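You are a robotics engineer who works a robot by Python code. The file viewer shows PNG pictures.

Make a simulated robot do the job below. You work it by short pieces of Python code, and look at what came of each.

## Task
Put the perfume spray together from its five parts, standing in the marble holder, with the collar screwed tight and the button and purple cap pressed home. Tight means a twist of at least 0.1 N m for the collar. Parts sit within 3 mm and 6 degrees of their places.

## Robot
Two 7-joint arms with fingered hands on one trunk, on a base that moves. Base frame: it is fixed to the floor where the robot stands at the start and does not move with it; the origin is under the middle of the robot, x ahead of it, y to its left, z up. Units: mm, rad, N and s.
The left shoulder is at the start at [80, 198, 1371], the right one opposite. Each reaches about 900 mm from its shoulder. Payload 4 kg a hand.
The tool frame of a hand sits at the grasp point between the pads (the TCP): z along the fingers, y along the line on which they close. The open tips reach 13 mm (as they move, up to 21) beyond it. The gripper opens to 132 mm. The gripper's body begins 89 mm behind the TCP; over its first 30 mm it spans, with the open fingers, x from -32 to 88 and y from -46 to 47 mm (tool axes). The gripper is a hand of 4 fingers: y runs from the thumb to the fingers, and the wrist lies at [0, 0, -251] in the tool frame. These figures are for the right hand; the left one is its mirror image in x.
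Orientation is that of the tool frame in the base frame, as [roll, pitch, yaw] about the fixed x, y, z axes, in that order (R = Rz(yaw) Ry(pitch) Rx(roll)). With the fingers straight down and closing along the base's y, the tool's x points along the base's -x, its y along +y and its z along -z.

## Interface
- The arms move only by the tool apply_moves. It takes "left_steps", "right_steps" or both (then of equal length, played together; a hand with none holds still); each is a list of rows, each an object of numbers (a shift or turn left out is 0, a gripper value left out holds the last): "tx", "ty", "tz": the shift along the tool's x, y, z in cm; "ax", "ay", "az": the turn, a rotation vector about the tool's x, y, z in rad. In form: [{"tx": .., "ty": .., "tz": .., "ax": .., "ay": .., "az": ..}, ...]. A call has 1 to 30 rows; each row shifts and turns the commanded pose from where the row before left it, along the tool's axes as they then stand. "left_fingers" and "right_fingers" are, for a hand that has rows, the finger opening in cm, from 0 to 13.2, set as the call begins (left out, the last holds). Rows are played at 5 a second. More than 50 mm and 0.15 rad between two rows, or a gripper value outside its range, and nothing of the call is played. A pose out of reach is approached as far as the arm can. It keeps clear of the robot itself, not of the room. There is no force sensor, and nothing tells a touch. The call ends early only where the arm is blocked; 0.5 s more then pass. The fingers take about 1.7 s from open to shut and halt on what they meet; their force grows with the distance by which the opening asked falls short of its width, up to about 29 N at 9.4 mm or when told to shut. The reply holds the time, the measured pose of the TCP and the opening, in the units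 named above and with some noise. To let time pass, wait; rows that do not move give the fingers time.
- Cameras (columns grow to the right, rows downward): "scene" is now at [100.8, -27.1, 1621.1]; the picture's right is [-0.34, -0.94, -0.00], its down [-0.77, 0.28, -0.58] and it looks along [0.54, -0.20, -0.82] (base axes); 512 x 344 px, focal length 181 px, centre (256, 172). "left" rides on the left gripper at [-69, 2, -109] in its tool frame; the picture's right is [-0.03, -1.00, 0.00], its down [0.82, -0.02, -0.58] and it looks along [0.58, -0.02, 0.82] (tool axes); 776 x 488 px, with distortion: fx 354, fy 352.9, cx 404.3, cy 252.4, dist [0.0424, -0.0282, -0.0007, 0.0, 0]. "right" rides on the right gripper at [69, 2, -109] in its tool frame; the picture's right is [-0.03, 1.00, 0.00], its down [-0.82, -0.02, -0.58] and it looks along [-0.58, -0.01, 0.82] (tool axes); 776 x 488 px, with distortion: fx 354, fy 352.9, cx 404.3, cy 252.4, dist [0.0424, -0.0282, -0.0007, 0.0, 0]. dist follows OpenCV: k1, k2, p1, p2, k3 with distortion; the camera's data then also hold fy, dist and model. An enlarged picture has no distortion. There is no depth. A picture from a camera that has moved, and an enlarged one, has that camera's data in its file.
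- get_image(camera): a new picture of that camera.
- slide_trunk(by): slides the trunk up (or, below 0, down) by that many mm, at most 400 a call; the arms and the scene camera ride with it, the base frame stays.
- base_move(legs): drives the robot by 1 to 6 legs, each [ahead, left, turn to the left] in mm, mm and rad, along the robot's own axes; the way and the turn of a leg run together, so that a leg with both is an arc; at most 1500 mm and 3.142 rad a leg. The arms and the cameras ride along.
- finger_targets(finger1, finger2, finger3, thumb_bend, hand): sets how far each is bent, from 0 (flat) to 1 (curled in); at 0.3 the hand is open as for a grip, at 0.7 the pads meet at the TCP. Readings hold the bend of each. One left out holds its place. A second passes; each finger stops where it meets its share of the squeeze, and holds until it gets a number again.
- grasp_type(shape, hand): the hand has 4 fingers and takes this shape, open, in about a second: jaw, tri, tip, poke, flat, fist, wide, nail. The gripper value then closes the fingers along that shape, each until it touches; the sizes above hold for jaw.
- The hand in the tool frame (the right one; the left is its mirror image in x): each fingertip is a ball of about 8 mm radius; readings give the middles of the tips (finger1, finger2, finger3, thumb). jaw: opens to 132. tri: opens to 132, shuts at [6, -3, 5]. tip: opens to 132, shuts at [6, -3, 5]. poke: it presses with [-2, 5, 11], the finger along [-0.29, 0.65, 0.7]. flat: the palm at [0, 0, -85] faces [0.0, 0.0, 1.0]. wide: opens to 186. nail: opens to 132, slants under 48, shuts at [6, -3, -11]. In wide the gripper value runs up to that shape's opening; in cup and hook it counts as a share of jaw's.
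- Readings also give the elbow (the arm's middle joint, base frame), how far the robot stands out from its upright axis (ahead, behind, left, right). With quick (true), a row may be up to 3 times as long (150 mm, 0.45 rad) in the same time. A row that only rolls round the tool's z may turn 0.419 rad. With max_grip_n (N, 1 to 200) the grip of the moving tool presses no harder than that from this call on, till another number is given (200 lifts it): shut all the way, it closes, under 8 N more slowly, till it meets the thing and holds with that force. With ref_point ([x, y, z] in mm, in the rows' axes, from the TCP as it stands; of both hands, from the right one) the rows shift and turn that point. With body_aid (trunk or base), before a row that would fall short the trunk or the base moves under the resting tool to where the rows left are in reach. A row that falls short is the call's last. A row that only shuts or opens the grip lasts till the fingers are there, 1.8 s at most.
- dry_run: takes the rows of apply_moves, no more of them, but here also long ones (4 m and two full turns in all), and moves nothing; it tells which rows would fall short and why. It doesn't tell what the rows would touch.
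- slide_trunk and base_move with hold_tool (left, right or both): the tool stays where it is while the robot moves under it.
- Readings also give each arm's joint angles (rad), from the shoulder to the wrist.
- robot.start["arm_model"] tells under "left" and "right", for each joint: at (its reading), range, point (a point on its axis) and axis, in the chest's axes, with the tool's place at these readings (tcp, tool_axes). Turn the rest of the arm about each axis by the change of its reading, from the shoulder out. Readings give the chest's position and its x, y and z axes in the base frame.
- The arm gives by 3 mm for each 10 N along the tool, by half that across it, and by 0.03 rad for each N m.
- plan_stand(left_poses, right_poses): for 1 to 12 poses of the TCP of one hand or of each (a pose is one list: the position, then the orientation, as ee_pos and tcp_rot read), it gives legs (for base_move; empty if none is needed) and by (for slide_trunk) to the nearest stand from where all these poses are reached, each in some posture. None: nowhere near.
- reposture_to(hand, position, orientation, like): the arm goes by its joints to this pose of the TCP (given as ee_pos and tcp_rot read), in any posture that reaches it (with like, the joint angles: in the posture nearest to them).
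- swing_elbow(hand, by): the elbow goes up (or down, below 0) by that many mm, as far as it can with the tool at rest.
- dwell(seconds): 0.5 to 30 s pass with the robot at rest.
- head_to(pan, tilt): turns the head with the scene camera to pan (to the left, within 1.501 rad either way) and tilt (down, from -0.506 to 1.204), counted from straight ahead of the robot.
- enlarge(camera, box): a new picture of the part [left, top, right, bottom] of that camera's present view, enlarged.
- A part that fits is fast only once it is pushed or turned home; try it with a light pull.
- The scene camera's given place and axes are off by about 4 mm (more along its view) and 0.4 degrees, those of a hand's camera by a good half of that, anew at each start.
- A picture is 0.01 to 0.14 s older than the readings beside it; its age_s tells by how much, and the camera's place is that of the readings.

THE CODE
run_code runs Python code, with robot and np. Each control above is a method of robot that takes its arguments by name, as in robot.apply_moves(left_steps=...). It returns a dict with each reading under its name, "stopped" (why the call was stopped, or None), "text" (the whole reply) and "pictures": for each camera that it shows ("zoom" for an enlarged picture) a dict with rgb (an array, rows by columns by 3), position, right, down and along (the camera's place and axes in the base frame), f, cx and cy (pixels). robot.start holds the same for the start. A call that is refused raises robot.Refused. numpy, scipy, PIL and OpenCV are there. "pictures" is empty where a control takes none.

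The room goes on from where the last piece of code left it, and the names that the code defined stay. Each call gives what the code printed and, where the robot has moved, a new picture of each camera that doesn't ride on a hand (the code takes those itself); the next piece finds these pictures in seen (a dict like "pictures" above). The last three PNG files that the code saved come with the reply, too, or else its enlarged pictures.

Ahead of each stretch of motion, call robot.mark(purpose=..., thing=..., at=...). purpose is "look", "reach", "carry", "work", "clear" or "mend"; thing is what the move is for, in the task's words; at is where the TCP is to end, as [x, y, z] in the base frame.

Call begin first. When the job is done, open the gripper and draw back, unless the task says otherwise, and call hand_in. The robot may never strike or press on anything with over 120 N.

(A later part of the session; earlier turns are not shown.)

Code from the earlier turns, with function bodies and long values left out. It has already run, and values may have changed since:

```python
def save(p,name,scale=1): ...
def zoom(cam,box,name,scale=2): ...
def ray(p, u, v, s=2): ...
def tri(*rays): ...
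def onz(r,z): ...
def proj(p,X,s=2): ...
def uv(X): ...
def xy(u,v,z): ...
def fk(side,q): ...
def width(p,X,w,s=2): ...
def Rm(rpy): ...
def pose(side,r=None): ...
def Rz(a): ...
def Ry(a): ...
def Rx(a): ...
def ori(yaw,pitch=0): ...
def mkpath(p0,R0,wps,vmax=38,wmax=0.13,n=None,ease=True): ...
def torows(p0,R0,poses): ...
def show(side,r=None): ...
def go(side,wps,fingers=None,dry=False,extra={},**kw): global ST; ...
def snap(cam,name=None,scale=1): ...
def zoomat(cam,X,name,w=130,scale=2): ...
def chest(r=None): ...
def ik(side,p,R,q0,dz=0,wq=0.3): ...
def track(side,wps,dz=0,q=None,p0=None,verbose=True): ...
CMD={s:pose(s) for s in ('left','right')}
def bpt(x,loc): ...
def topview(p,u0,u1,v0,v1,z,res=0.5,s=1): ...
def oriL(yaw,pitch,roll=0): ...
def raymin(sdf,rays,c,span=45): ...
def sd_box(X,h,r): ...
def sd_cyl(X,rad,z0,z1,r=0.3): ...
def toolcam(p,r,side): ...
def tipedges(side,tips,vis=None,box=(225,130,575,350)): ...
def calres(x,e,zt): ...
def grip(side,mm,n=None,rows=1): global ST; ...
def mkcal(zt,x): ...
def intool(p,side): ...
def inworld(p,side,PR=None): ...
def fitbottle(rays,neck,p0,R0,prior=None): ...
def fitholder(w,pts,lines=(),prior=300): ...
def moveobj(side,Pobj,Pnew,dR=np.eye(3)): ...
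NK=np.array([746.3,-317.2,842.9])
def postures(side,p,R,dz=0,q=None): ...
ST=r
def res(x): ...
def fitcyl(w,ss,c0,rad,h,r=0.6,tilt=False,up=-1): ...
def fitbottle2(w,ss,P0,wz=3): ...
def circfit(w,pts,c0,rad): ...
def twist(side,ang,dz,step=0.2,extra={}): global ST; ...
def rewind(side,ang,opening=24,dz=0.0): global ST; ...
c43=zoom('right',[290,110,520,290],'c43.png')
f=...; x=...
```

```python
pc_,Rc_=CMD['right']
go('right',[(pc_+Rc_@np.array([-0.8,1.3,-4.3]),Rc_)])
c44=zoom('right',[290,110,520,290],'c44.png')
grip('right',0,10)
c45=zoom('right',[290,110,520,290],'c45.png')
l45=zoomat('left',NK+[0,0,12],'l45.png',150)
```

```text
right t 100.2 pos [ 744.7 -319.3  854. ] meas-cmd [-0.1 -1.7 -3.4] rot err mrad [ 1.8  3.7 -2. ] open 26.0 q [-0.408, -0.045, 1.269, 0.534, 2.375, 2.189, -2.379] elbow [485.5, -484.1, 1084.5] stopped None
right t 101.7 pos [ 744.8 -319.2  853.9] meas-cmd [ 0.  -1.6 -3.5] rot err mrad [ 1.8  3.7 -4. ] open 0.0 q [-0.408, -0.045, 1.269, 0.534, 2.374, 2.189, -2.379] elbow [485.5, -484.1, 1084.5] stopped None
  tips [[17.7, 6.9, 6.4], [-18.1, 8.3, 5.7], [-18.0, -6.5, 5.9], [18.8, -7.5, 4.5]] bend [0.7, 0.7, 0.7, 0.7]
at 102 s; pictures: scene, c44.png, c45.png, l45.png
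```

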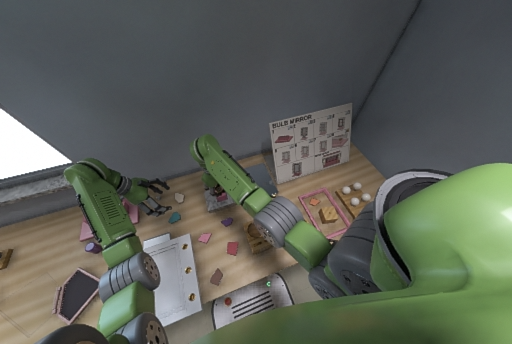

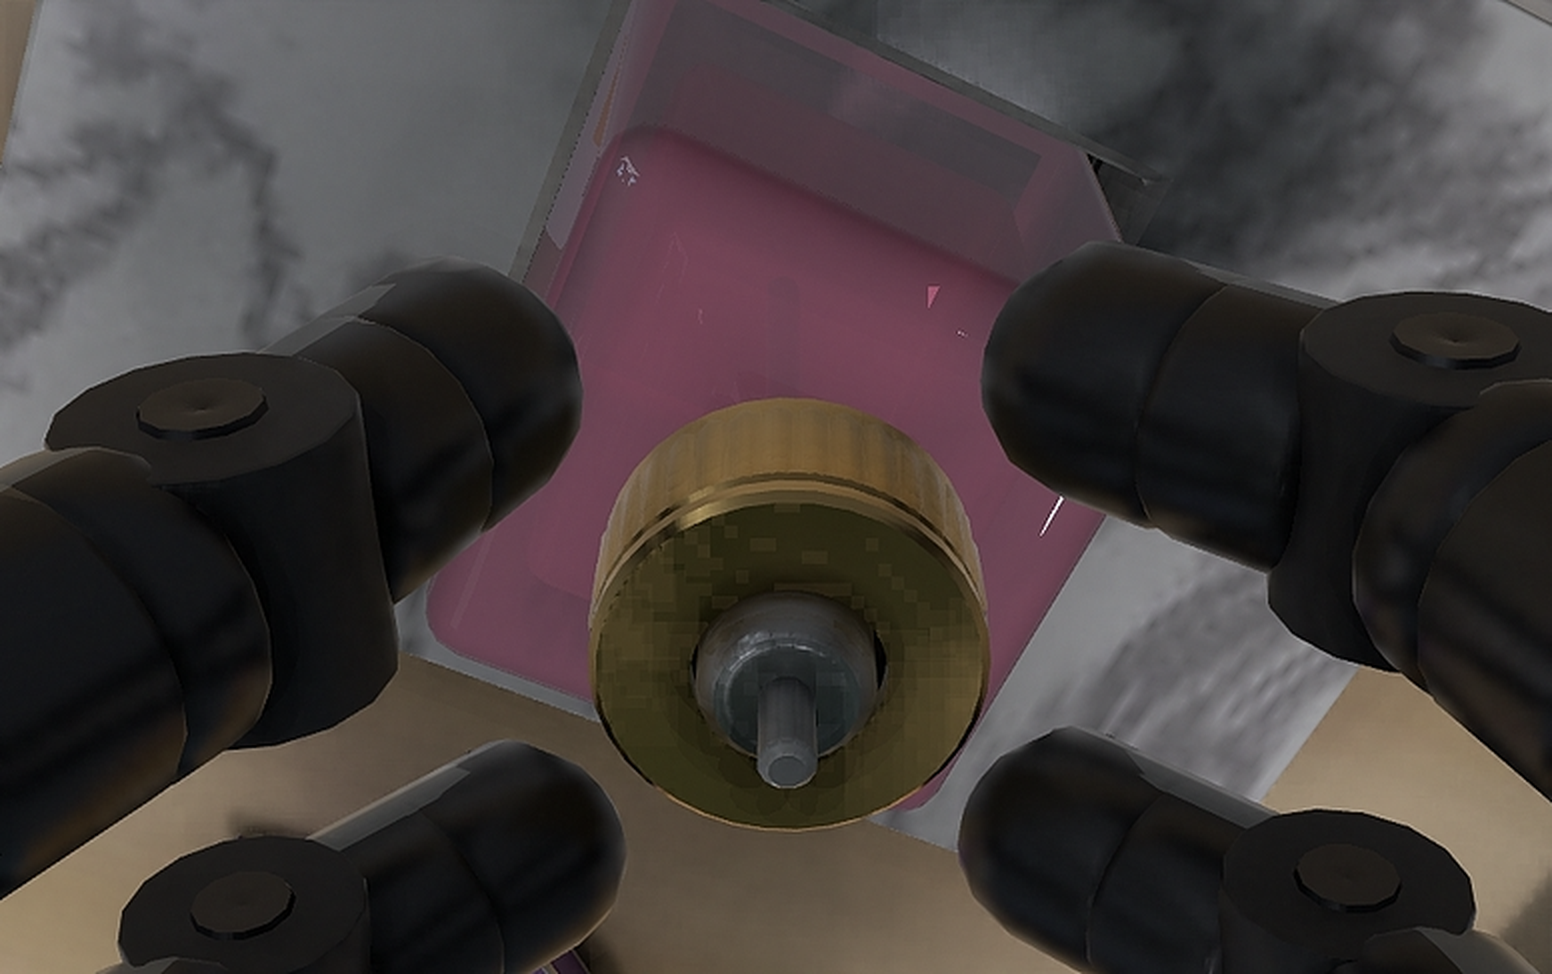

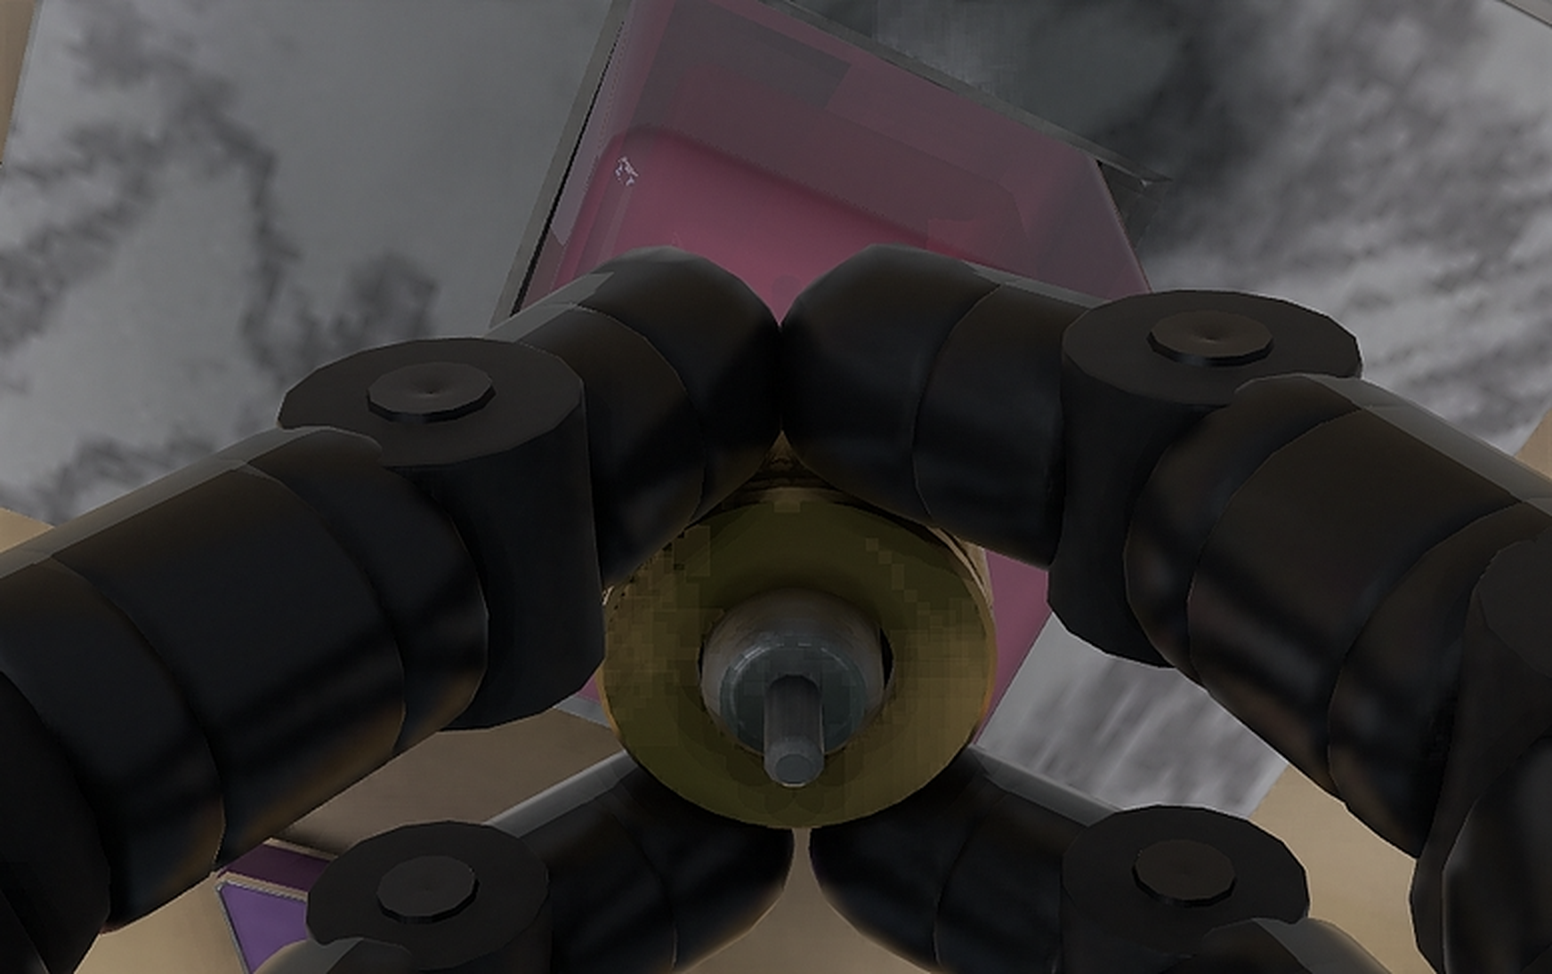

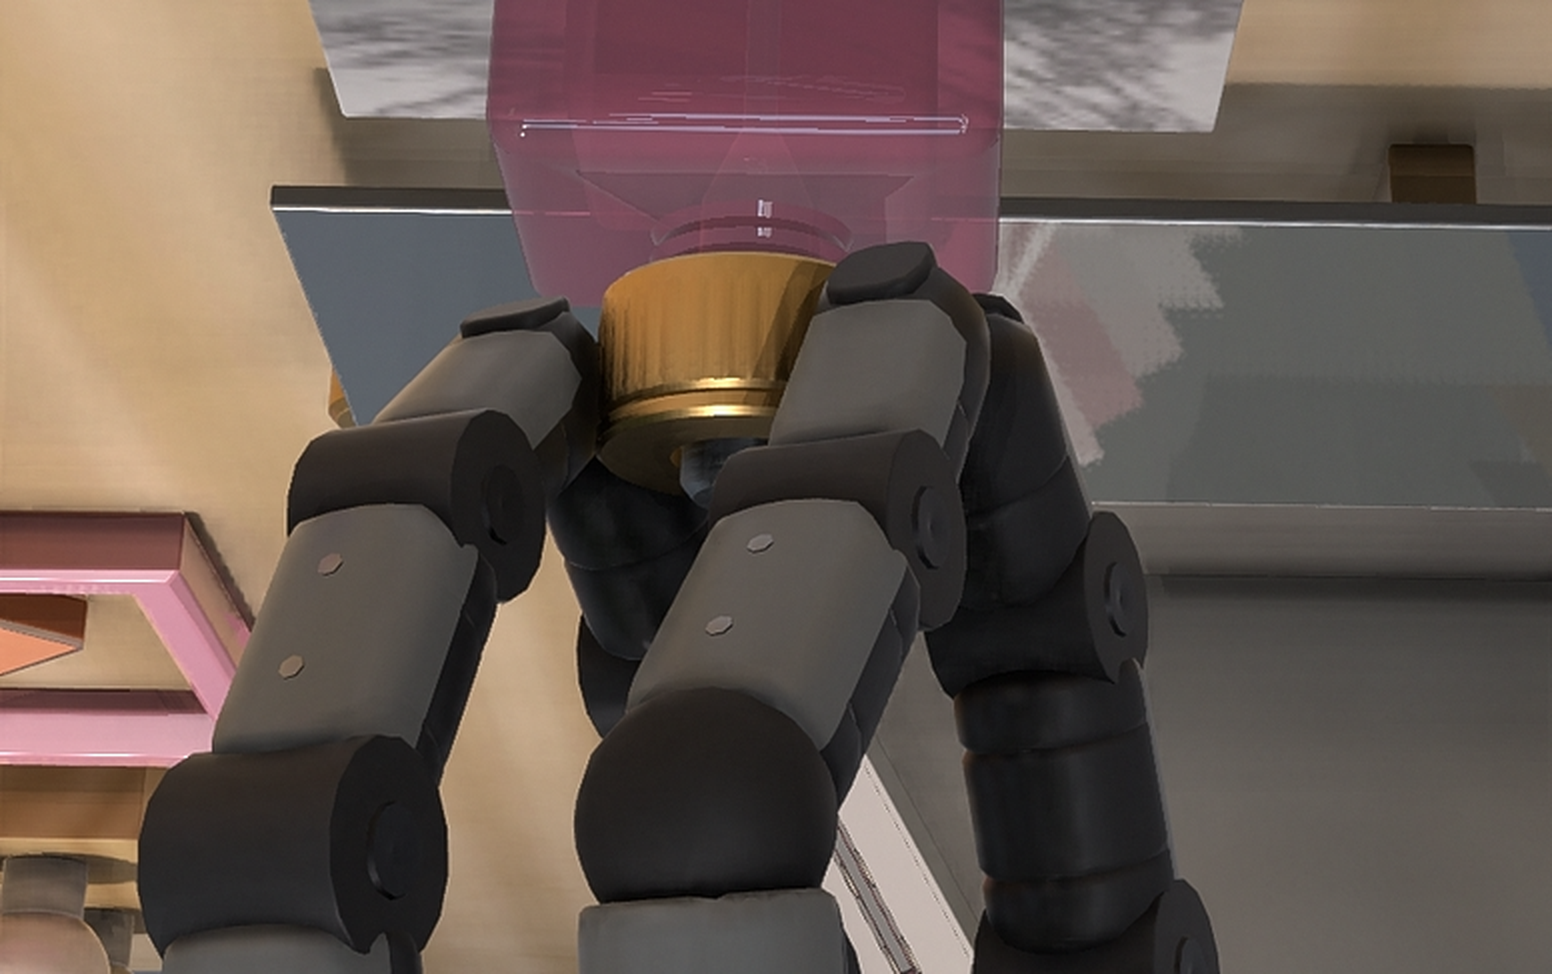

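```python
twist('right',0.45+np.pi/2,0.7,0.2)
c46=zoom('right',[290,110,520,290],'c46.png')
l46=zoomat('left',NK+[0,0,12],'l46.png',150)
```

```text
right t 104.4 pos [ 744.5 -318.9  853.8] meas-cmd [-0.3 -1.3 -2.9] rot err mrad [-0.4  2.6 -5.2] open 0.0 q [-0.41, 0.038, 0.967, 0.869, 2.236, 2.396, -0.492] elbow [487.0, -480.0, 1048.3] stopped None
  tips [[18.7, 2.2, 5.1], [-17.8, 3.9, 5.4], [-17.9, -3.4, 4.6], [19.2, -4.2, 4.9]]
at 105 s; pictures: scene, c46.png, l46.png
```

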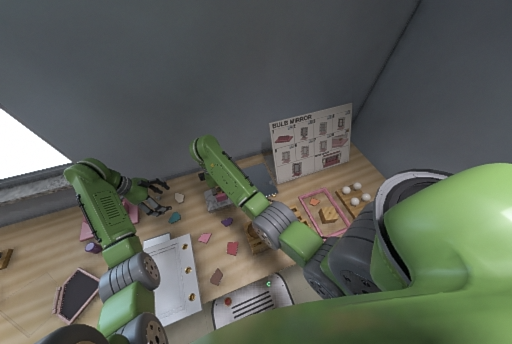

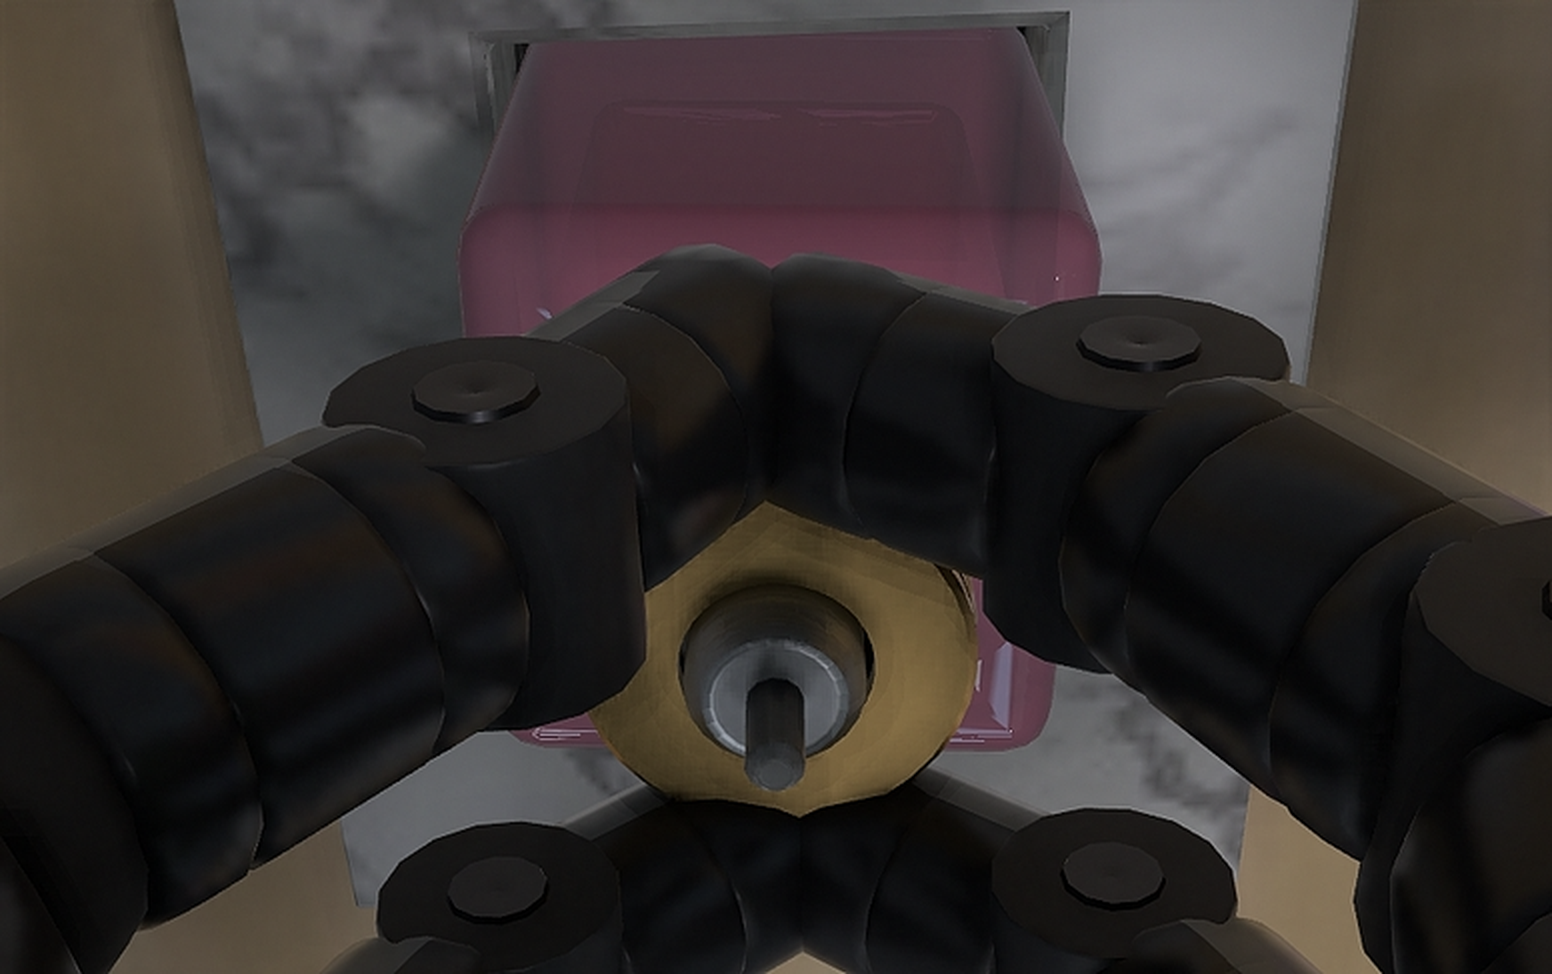

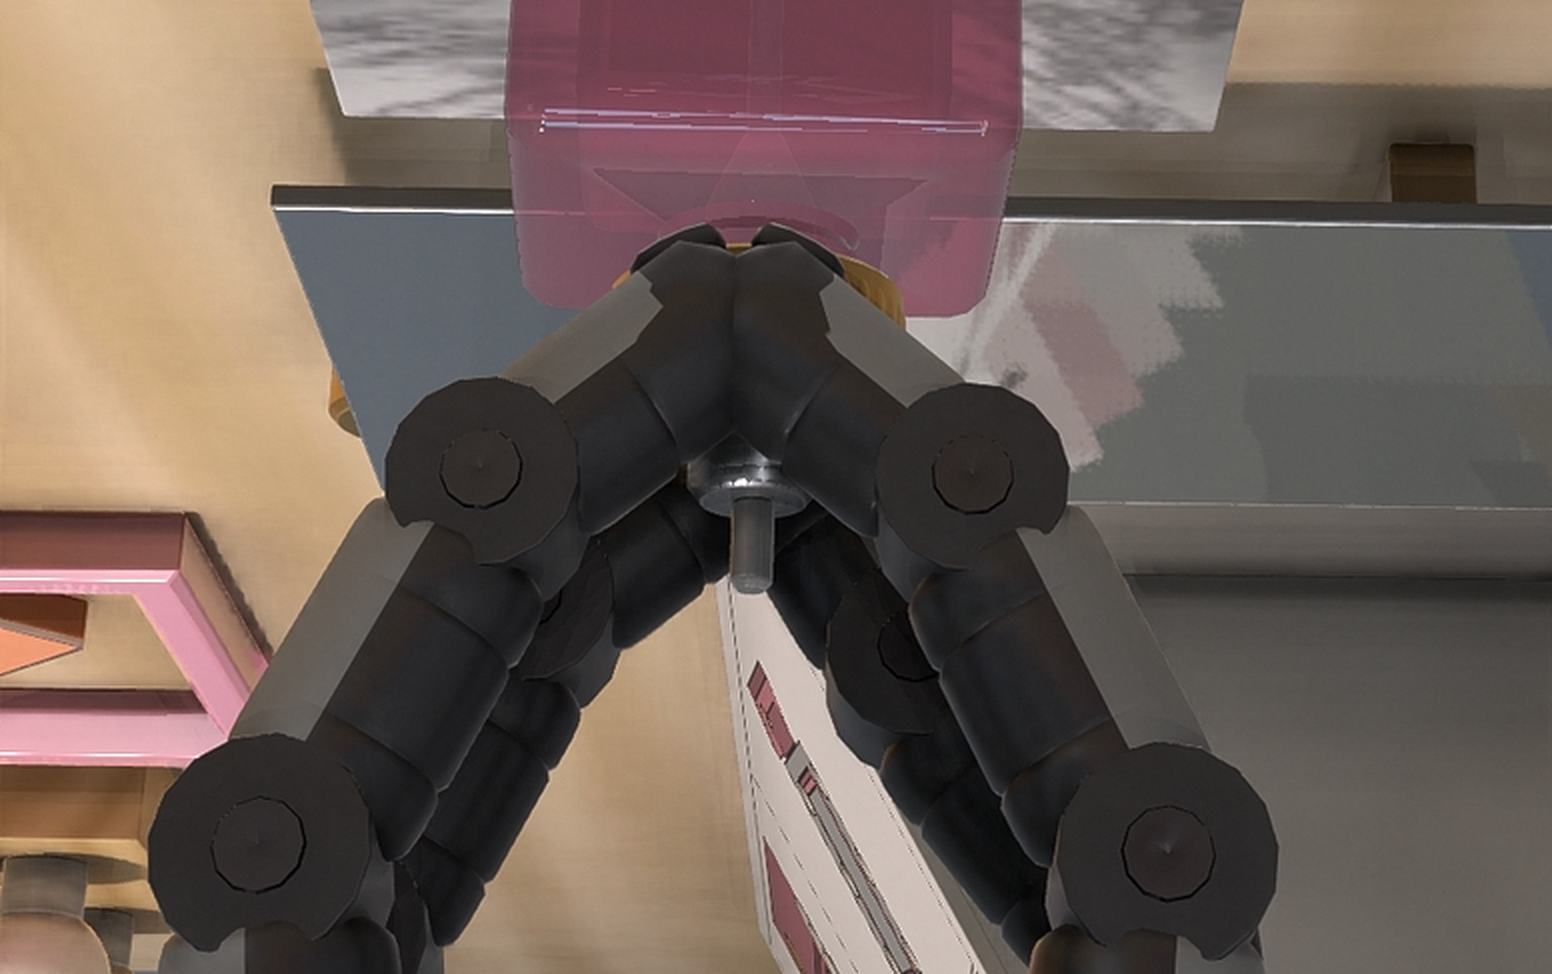

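```python
twist('right',np.pi/2,1.5,0.2)
c47=zoom('right',[290,110,520,290],'c47.png')
l47=zoomat('left',NK+[0,0,12],'l47.png',150)
```

```text
right t 107.2 pos [ 746.2 -318.7  853.2] meas-cmd [ 1.4 -1.1 -2. ] rot err mrad [ 2.3  2.4 -4.4] open 0.0 q [-0.408, 0.147, 0.684, 1.122, 2.121, 2.55, 0.962] elbow [492.7, -476.9, 1025.5] stopped None
  tips [[17.7, 1.3, 4.0], [-17.8, 3.9, 5.4], [-17.9, -3.4, 4.6], [19.2, -4.2, 4.9]]
at 107 s; pictures: scene, c47.png, l47.png
```

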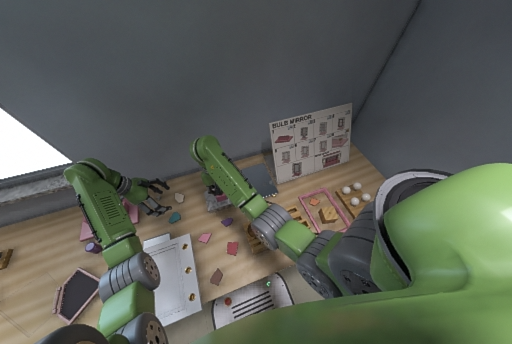

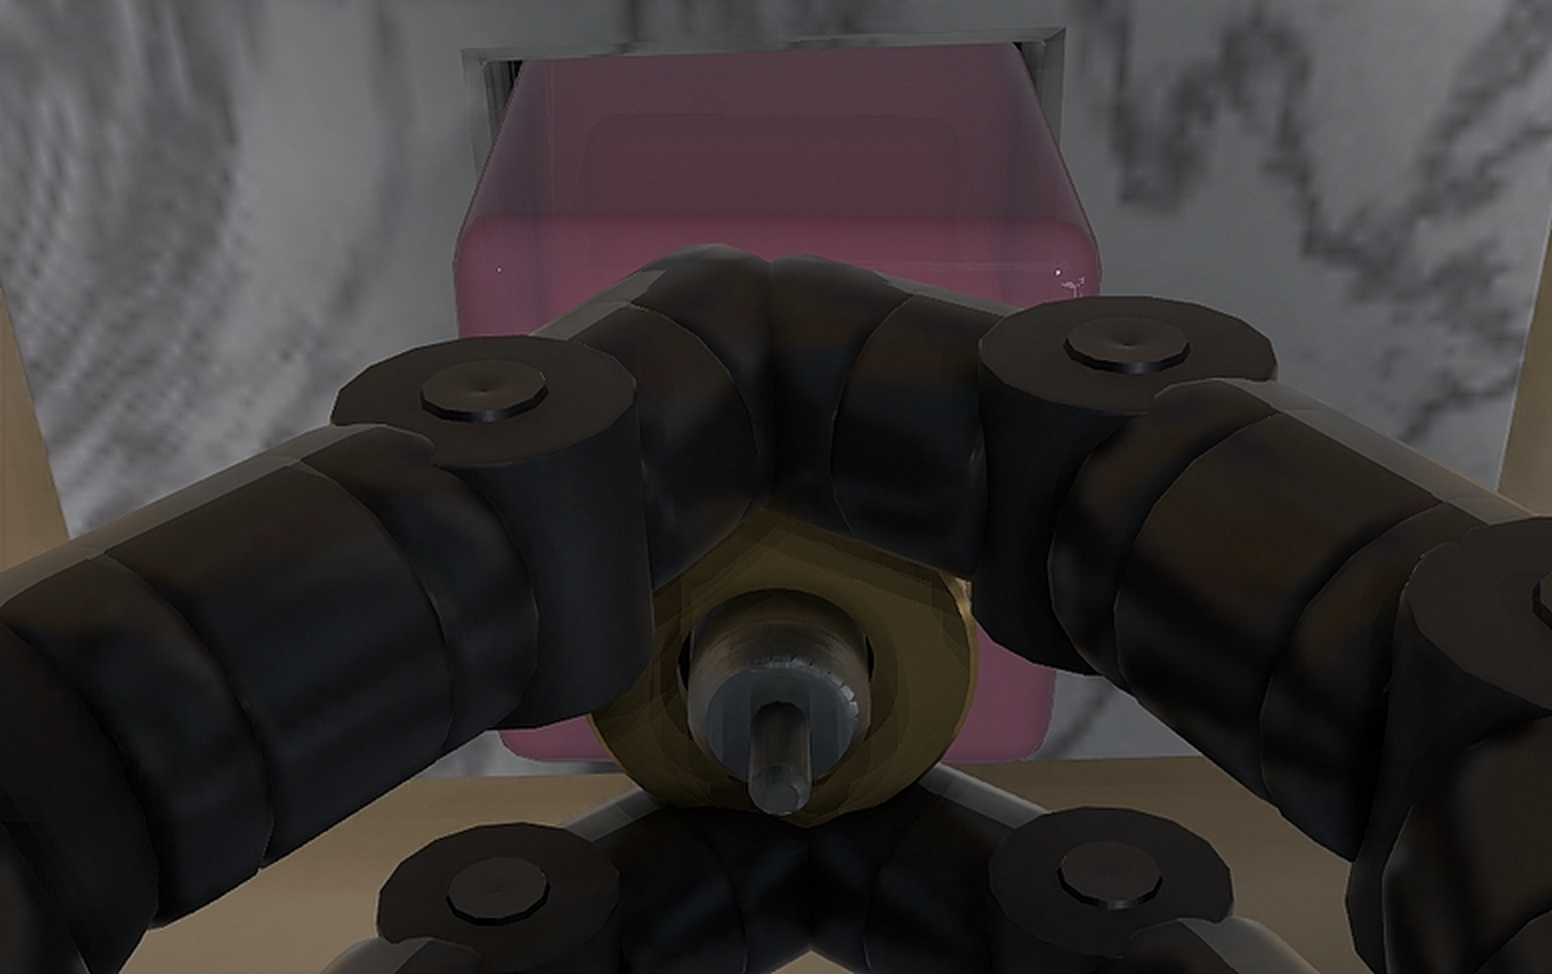

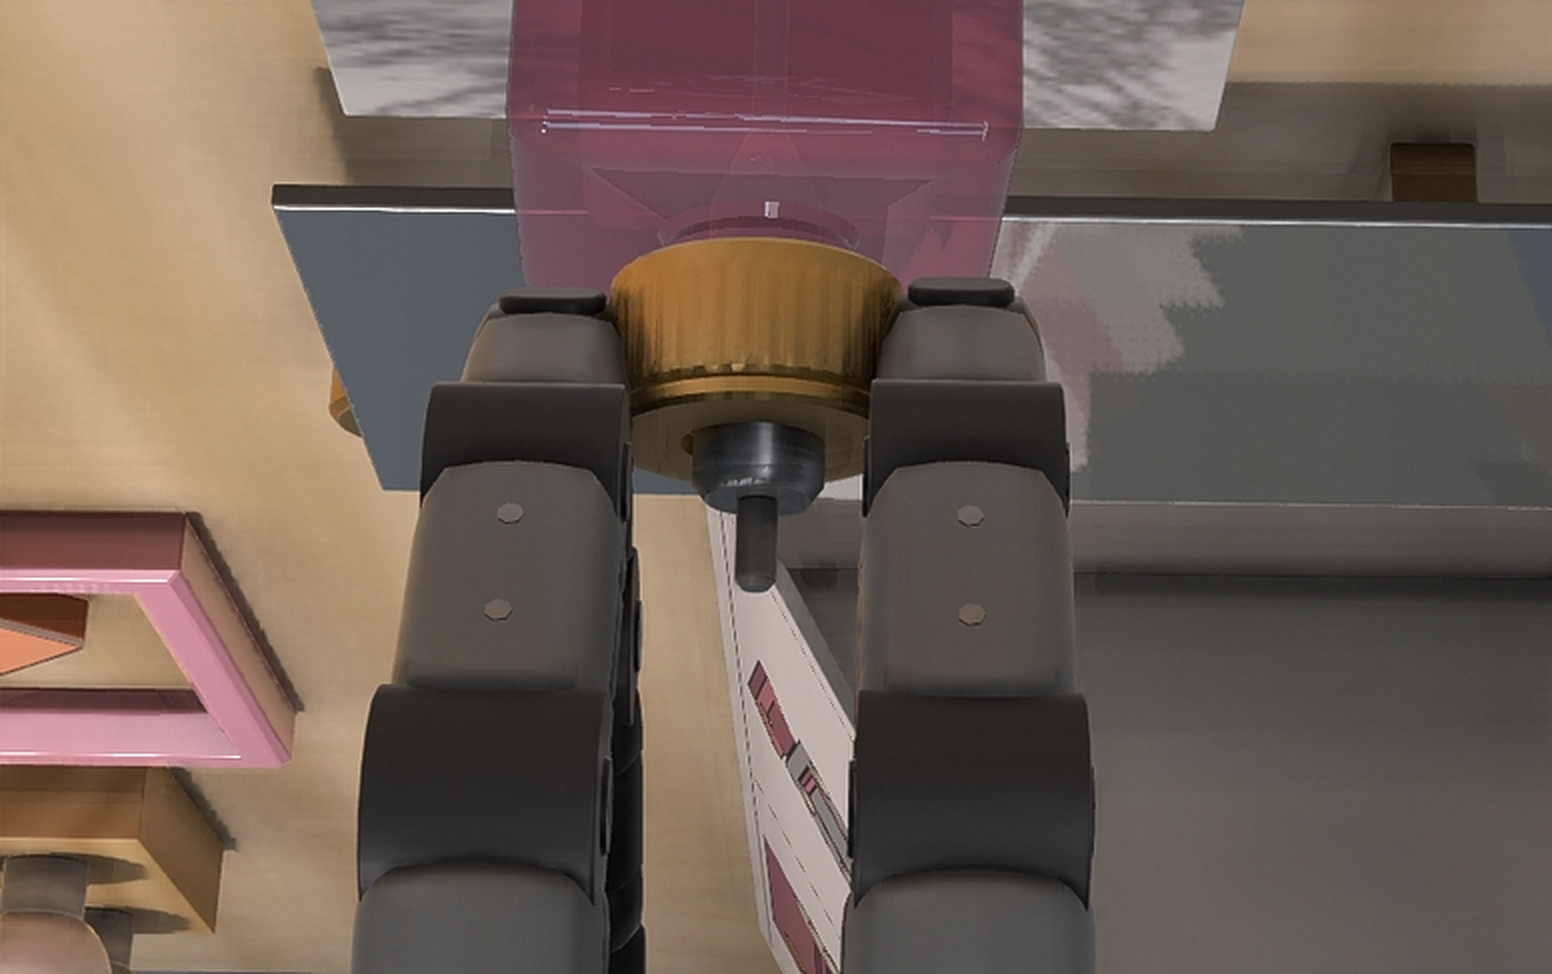

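```python
twist('right',np.pi/2+0.25,0.9,0.2)
c48=zoom('right',[290,110,520,290],'c48.png')
l48=zoomat('left',NK+[0,0,12],'l48.png',150)
```

```text
right t 109.9 pos [ 745.2 -319.3  850.2] meas-cmd [ 0.4 -1.7 -4.1] rot err mrad [ 1.2  2.5 -0.8] open 0.0 q [-0.408, 0.3, 0.335, 1.388, 1.97, 2.724, 2.63] elbow [499.2, -472.8, 1002.1] stopped None
  tips [[18.1, 3.2, 5.2], [-17.8, 3.9, 5.4], [-18.9, -2.1, 3.7], [19.2, -3.3, 4.5]]
at 111 s; pictures: scene, c48.png, l48.png
```

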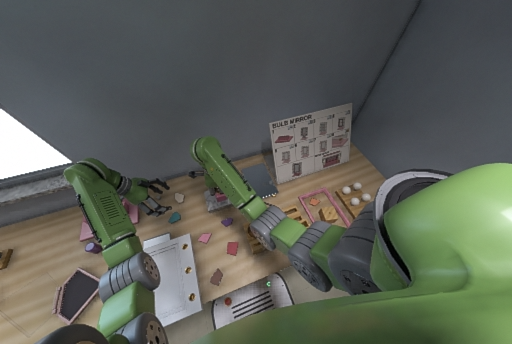

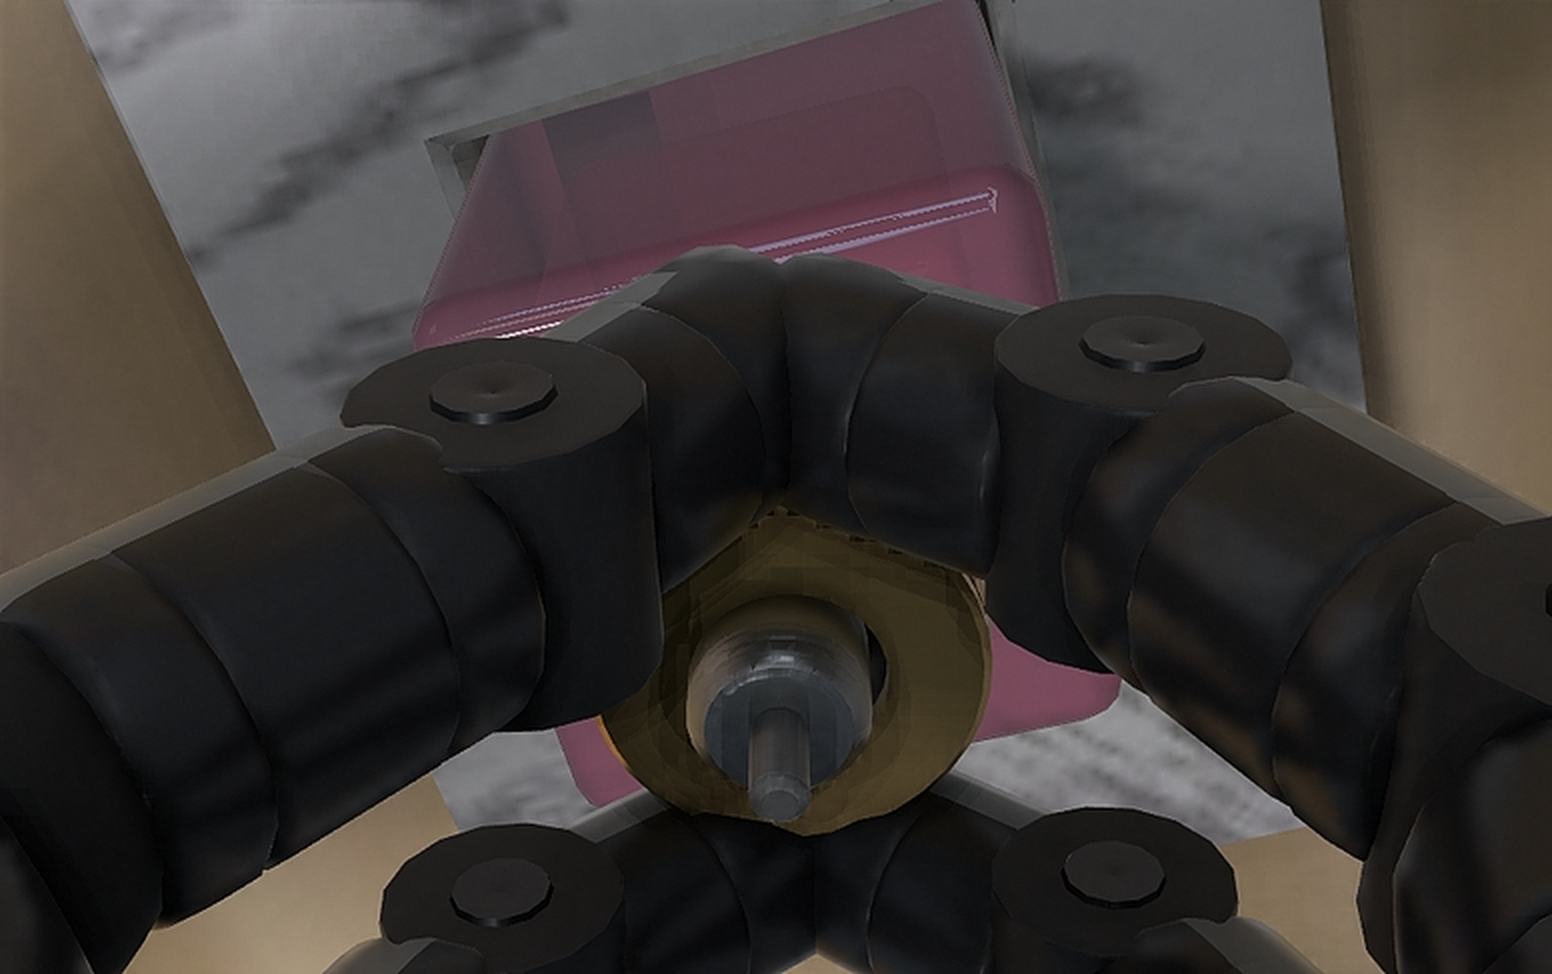

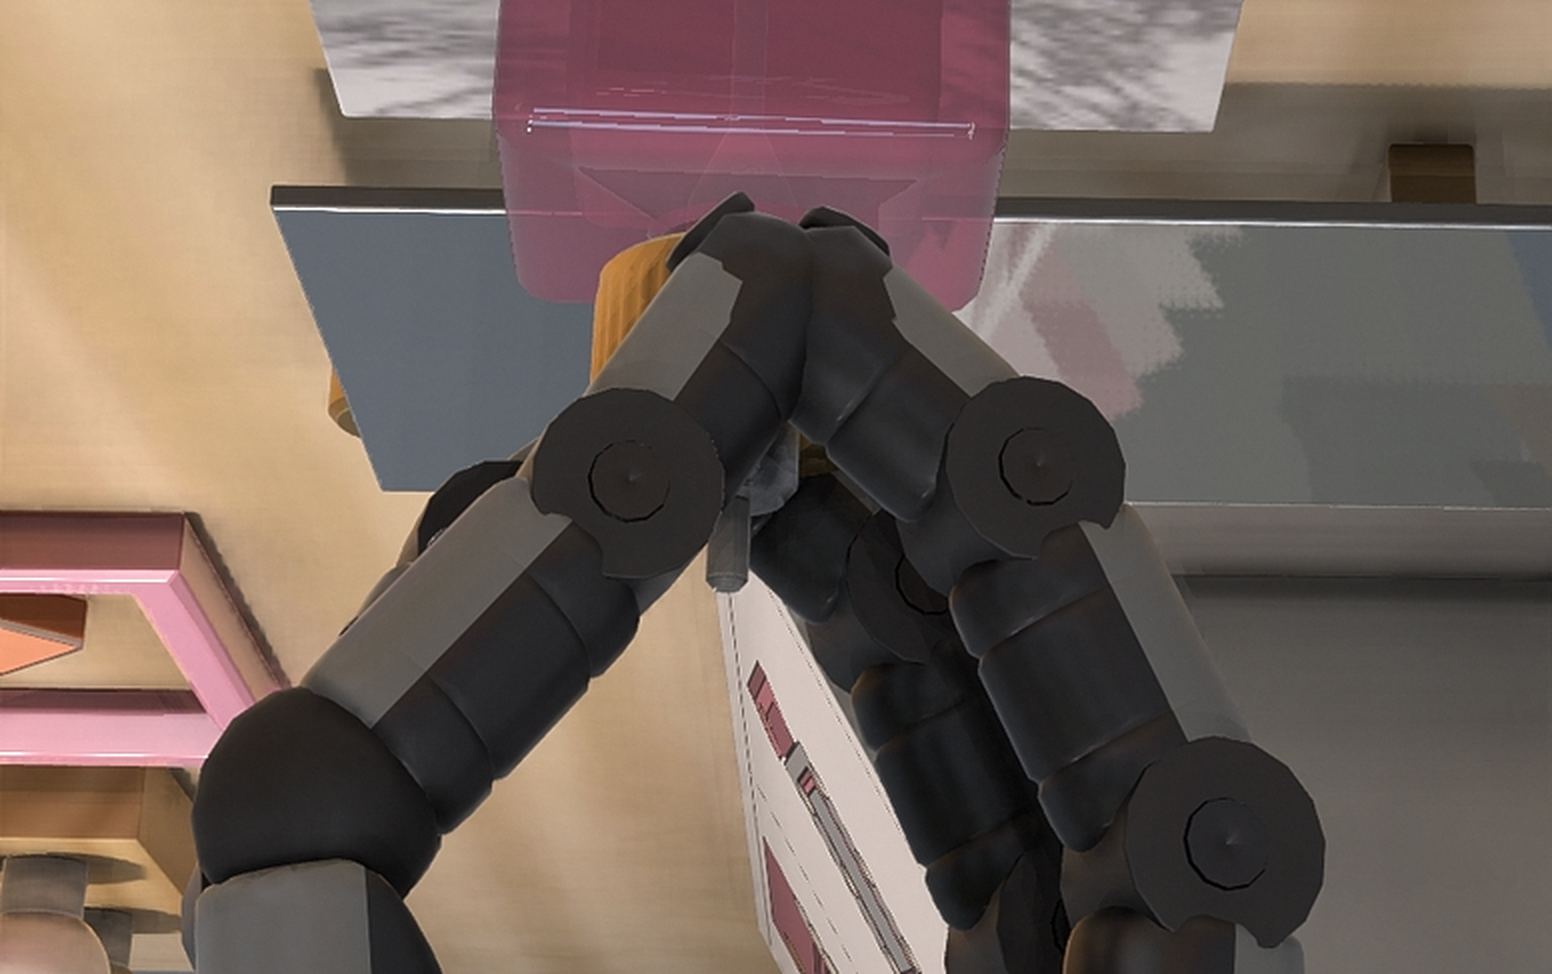

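```python
rewind('right',3*np.pi/2+0.25,dz=-0.5)
c49=zoom('right',[290,110,520,290],'c49.png')
l49=zoomat('left',NK+[0,0,12],'l49.png',150)
```

```text
right t 116.0 pos [ 745.8 -318.6  850.6] meas-cmd [ 1.  -1.  -4.2] rot err mrad [0.1 3.1 3. ] open 24.5 q [-0.407, -0.003, 1.072, 0.717, 2.344, 2.239, -1.965] elbow [485.9, -484.5, 1072.8] stopped None
  tips [[16.7, 21.1, 4.8], [-18.0, 19.8, 4.6], [-18.6, -20.3, 4.9], [17.9, -20.3, 5.3]]
at 116 s; pictures: scene, c49.png, l49.png
```

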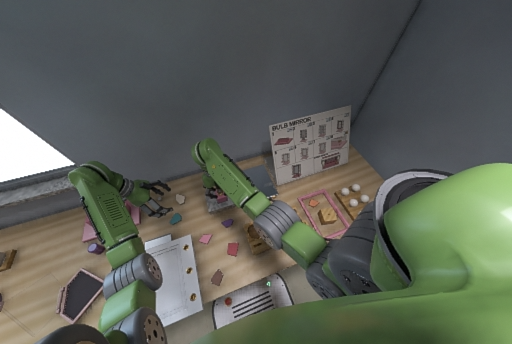

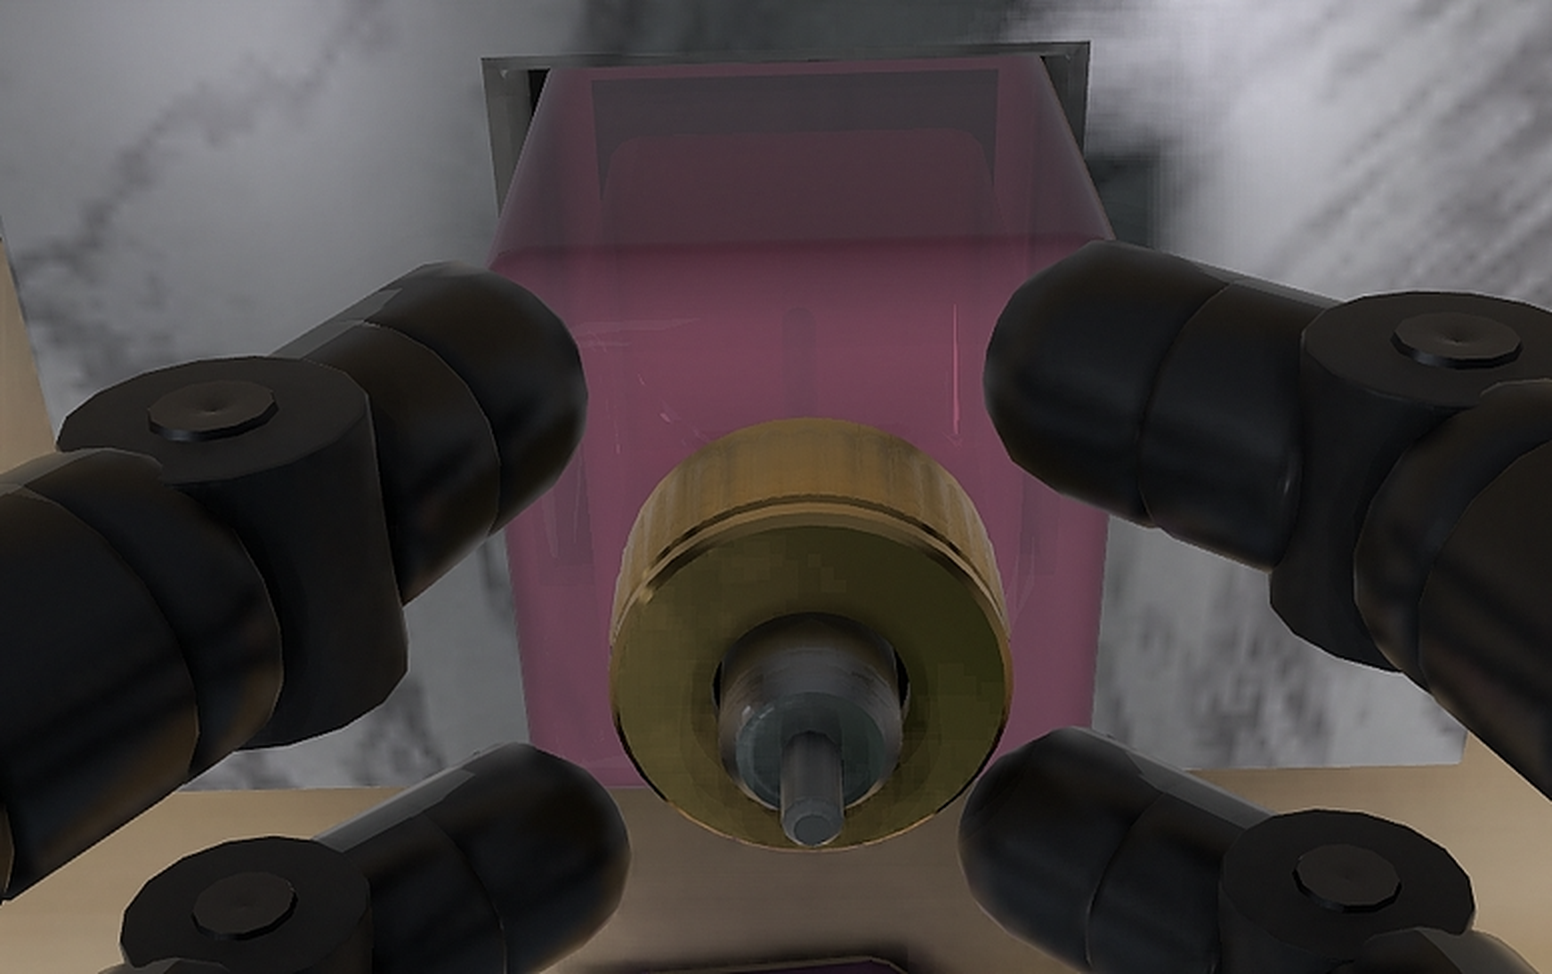

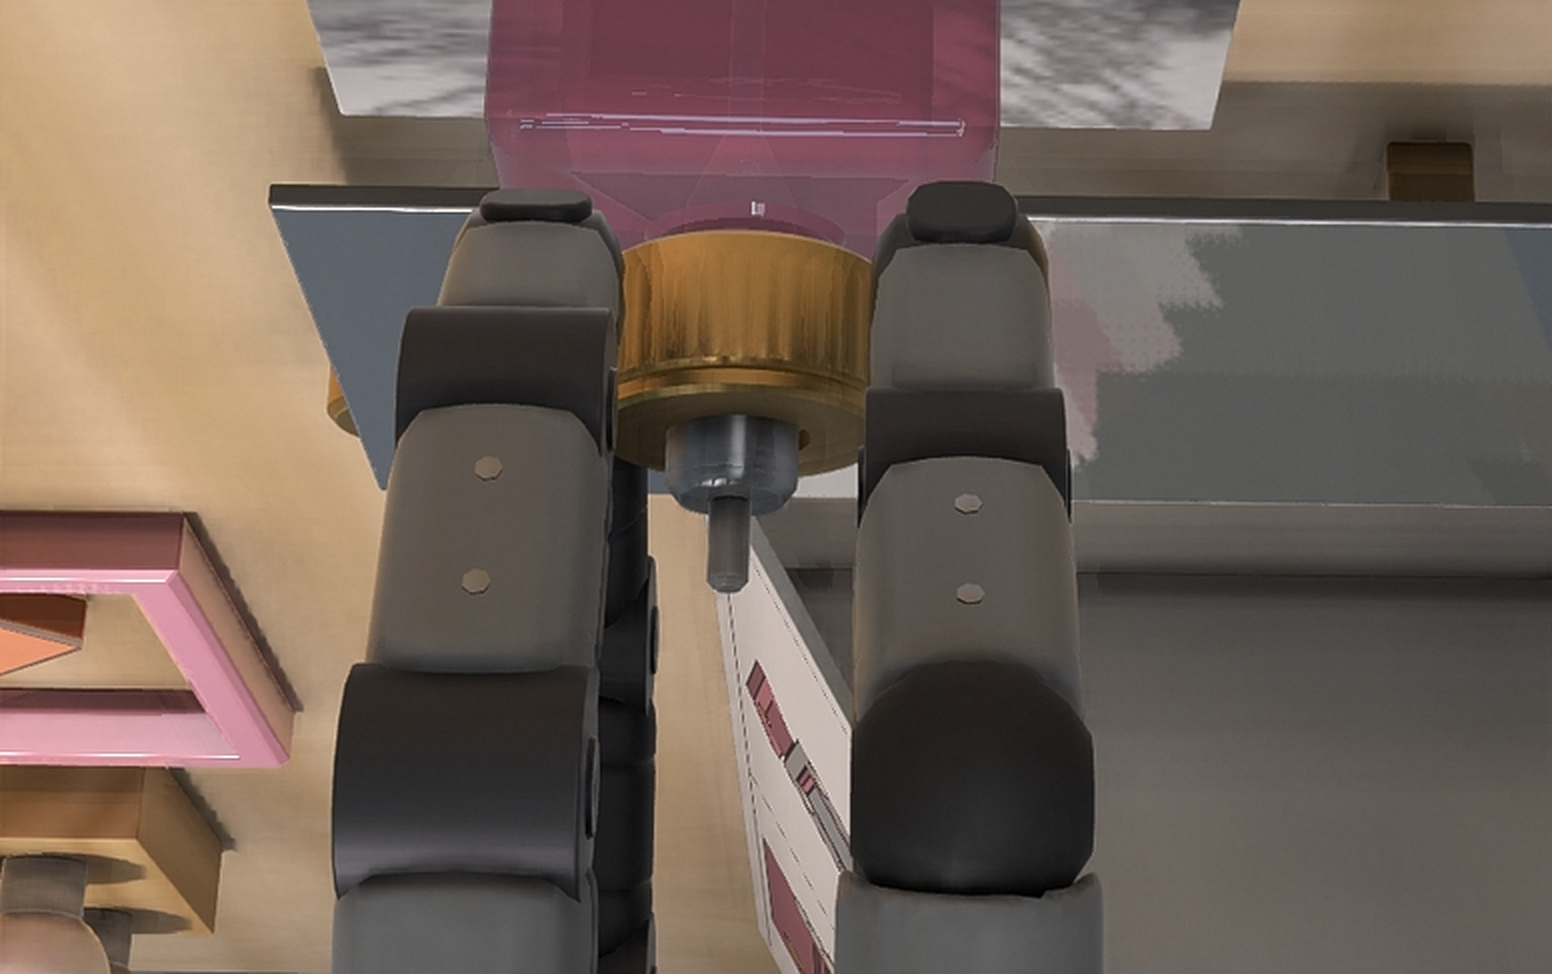

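```python
pc_,Rc_=CMD['right']; d_=np.array([-0.4,0.9,0.0])
r=robot.apply_moves(right_steps=[dict(tx=d_[0]/10,ty=d_[1]/10)]+[dict(tz=0.0)]*5,right_fingers=0,max_grip_n=10); ST=r; CMD['right']=(pc_+Rc_@d_,Rc_); show('right'); print(r['right_fingertips'])
c50=zoom('right',[290,110,520,290],'c50.png')
twist('right',np.pi/2,0.6,0.2)
c51=zoom('right',[290,110,520,290],'c51.png')
l51=zoomat('left',NK+[0,0,12],'l51.png',150)
```

```text
right t 118.1 pos [ 745.4 -318.6  850.3] meas-cmd [ 0.9 -0.  -4.5] rot err mrad [ 1.9  4.4 -2. ] open 0.1 q [-0.408, -0.005, 1.072, 0.719, 2.342, 2.239, -1.962] elbow [485.9, -484.5, 1072.8] stopped None
[[18.1, 6.2, 5.3], [-17.8, 6.8, 3.4], [-18.0, -4.9, 3.7], [19.4, -5.3, 5.2]]
right t 120.1 pos [ 744.  -319.1  849.3] meas-cmd [-0.5 -0.5 -4.9] rot err mrad [ 0.7  1.7 -3.2] open 0.1 q [-0.407, 0.068, 0.838, 0.962, 2.251, 2.375, -0.48] elbow [488.3, -483.4, 1046.0] stopped None
  tips [[18.1, 6.2, 5.3], [-18.4, 6.3, 4.5], [-18.0, -4.9, 3.7], [18.6, -4.3, 4.6]]
at 120 s; pictures: scene, c50.png, c51.png, l51.png
```

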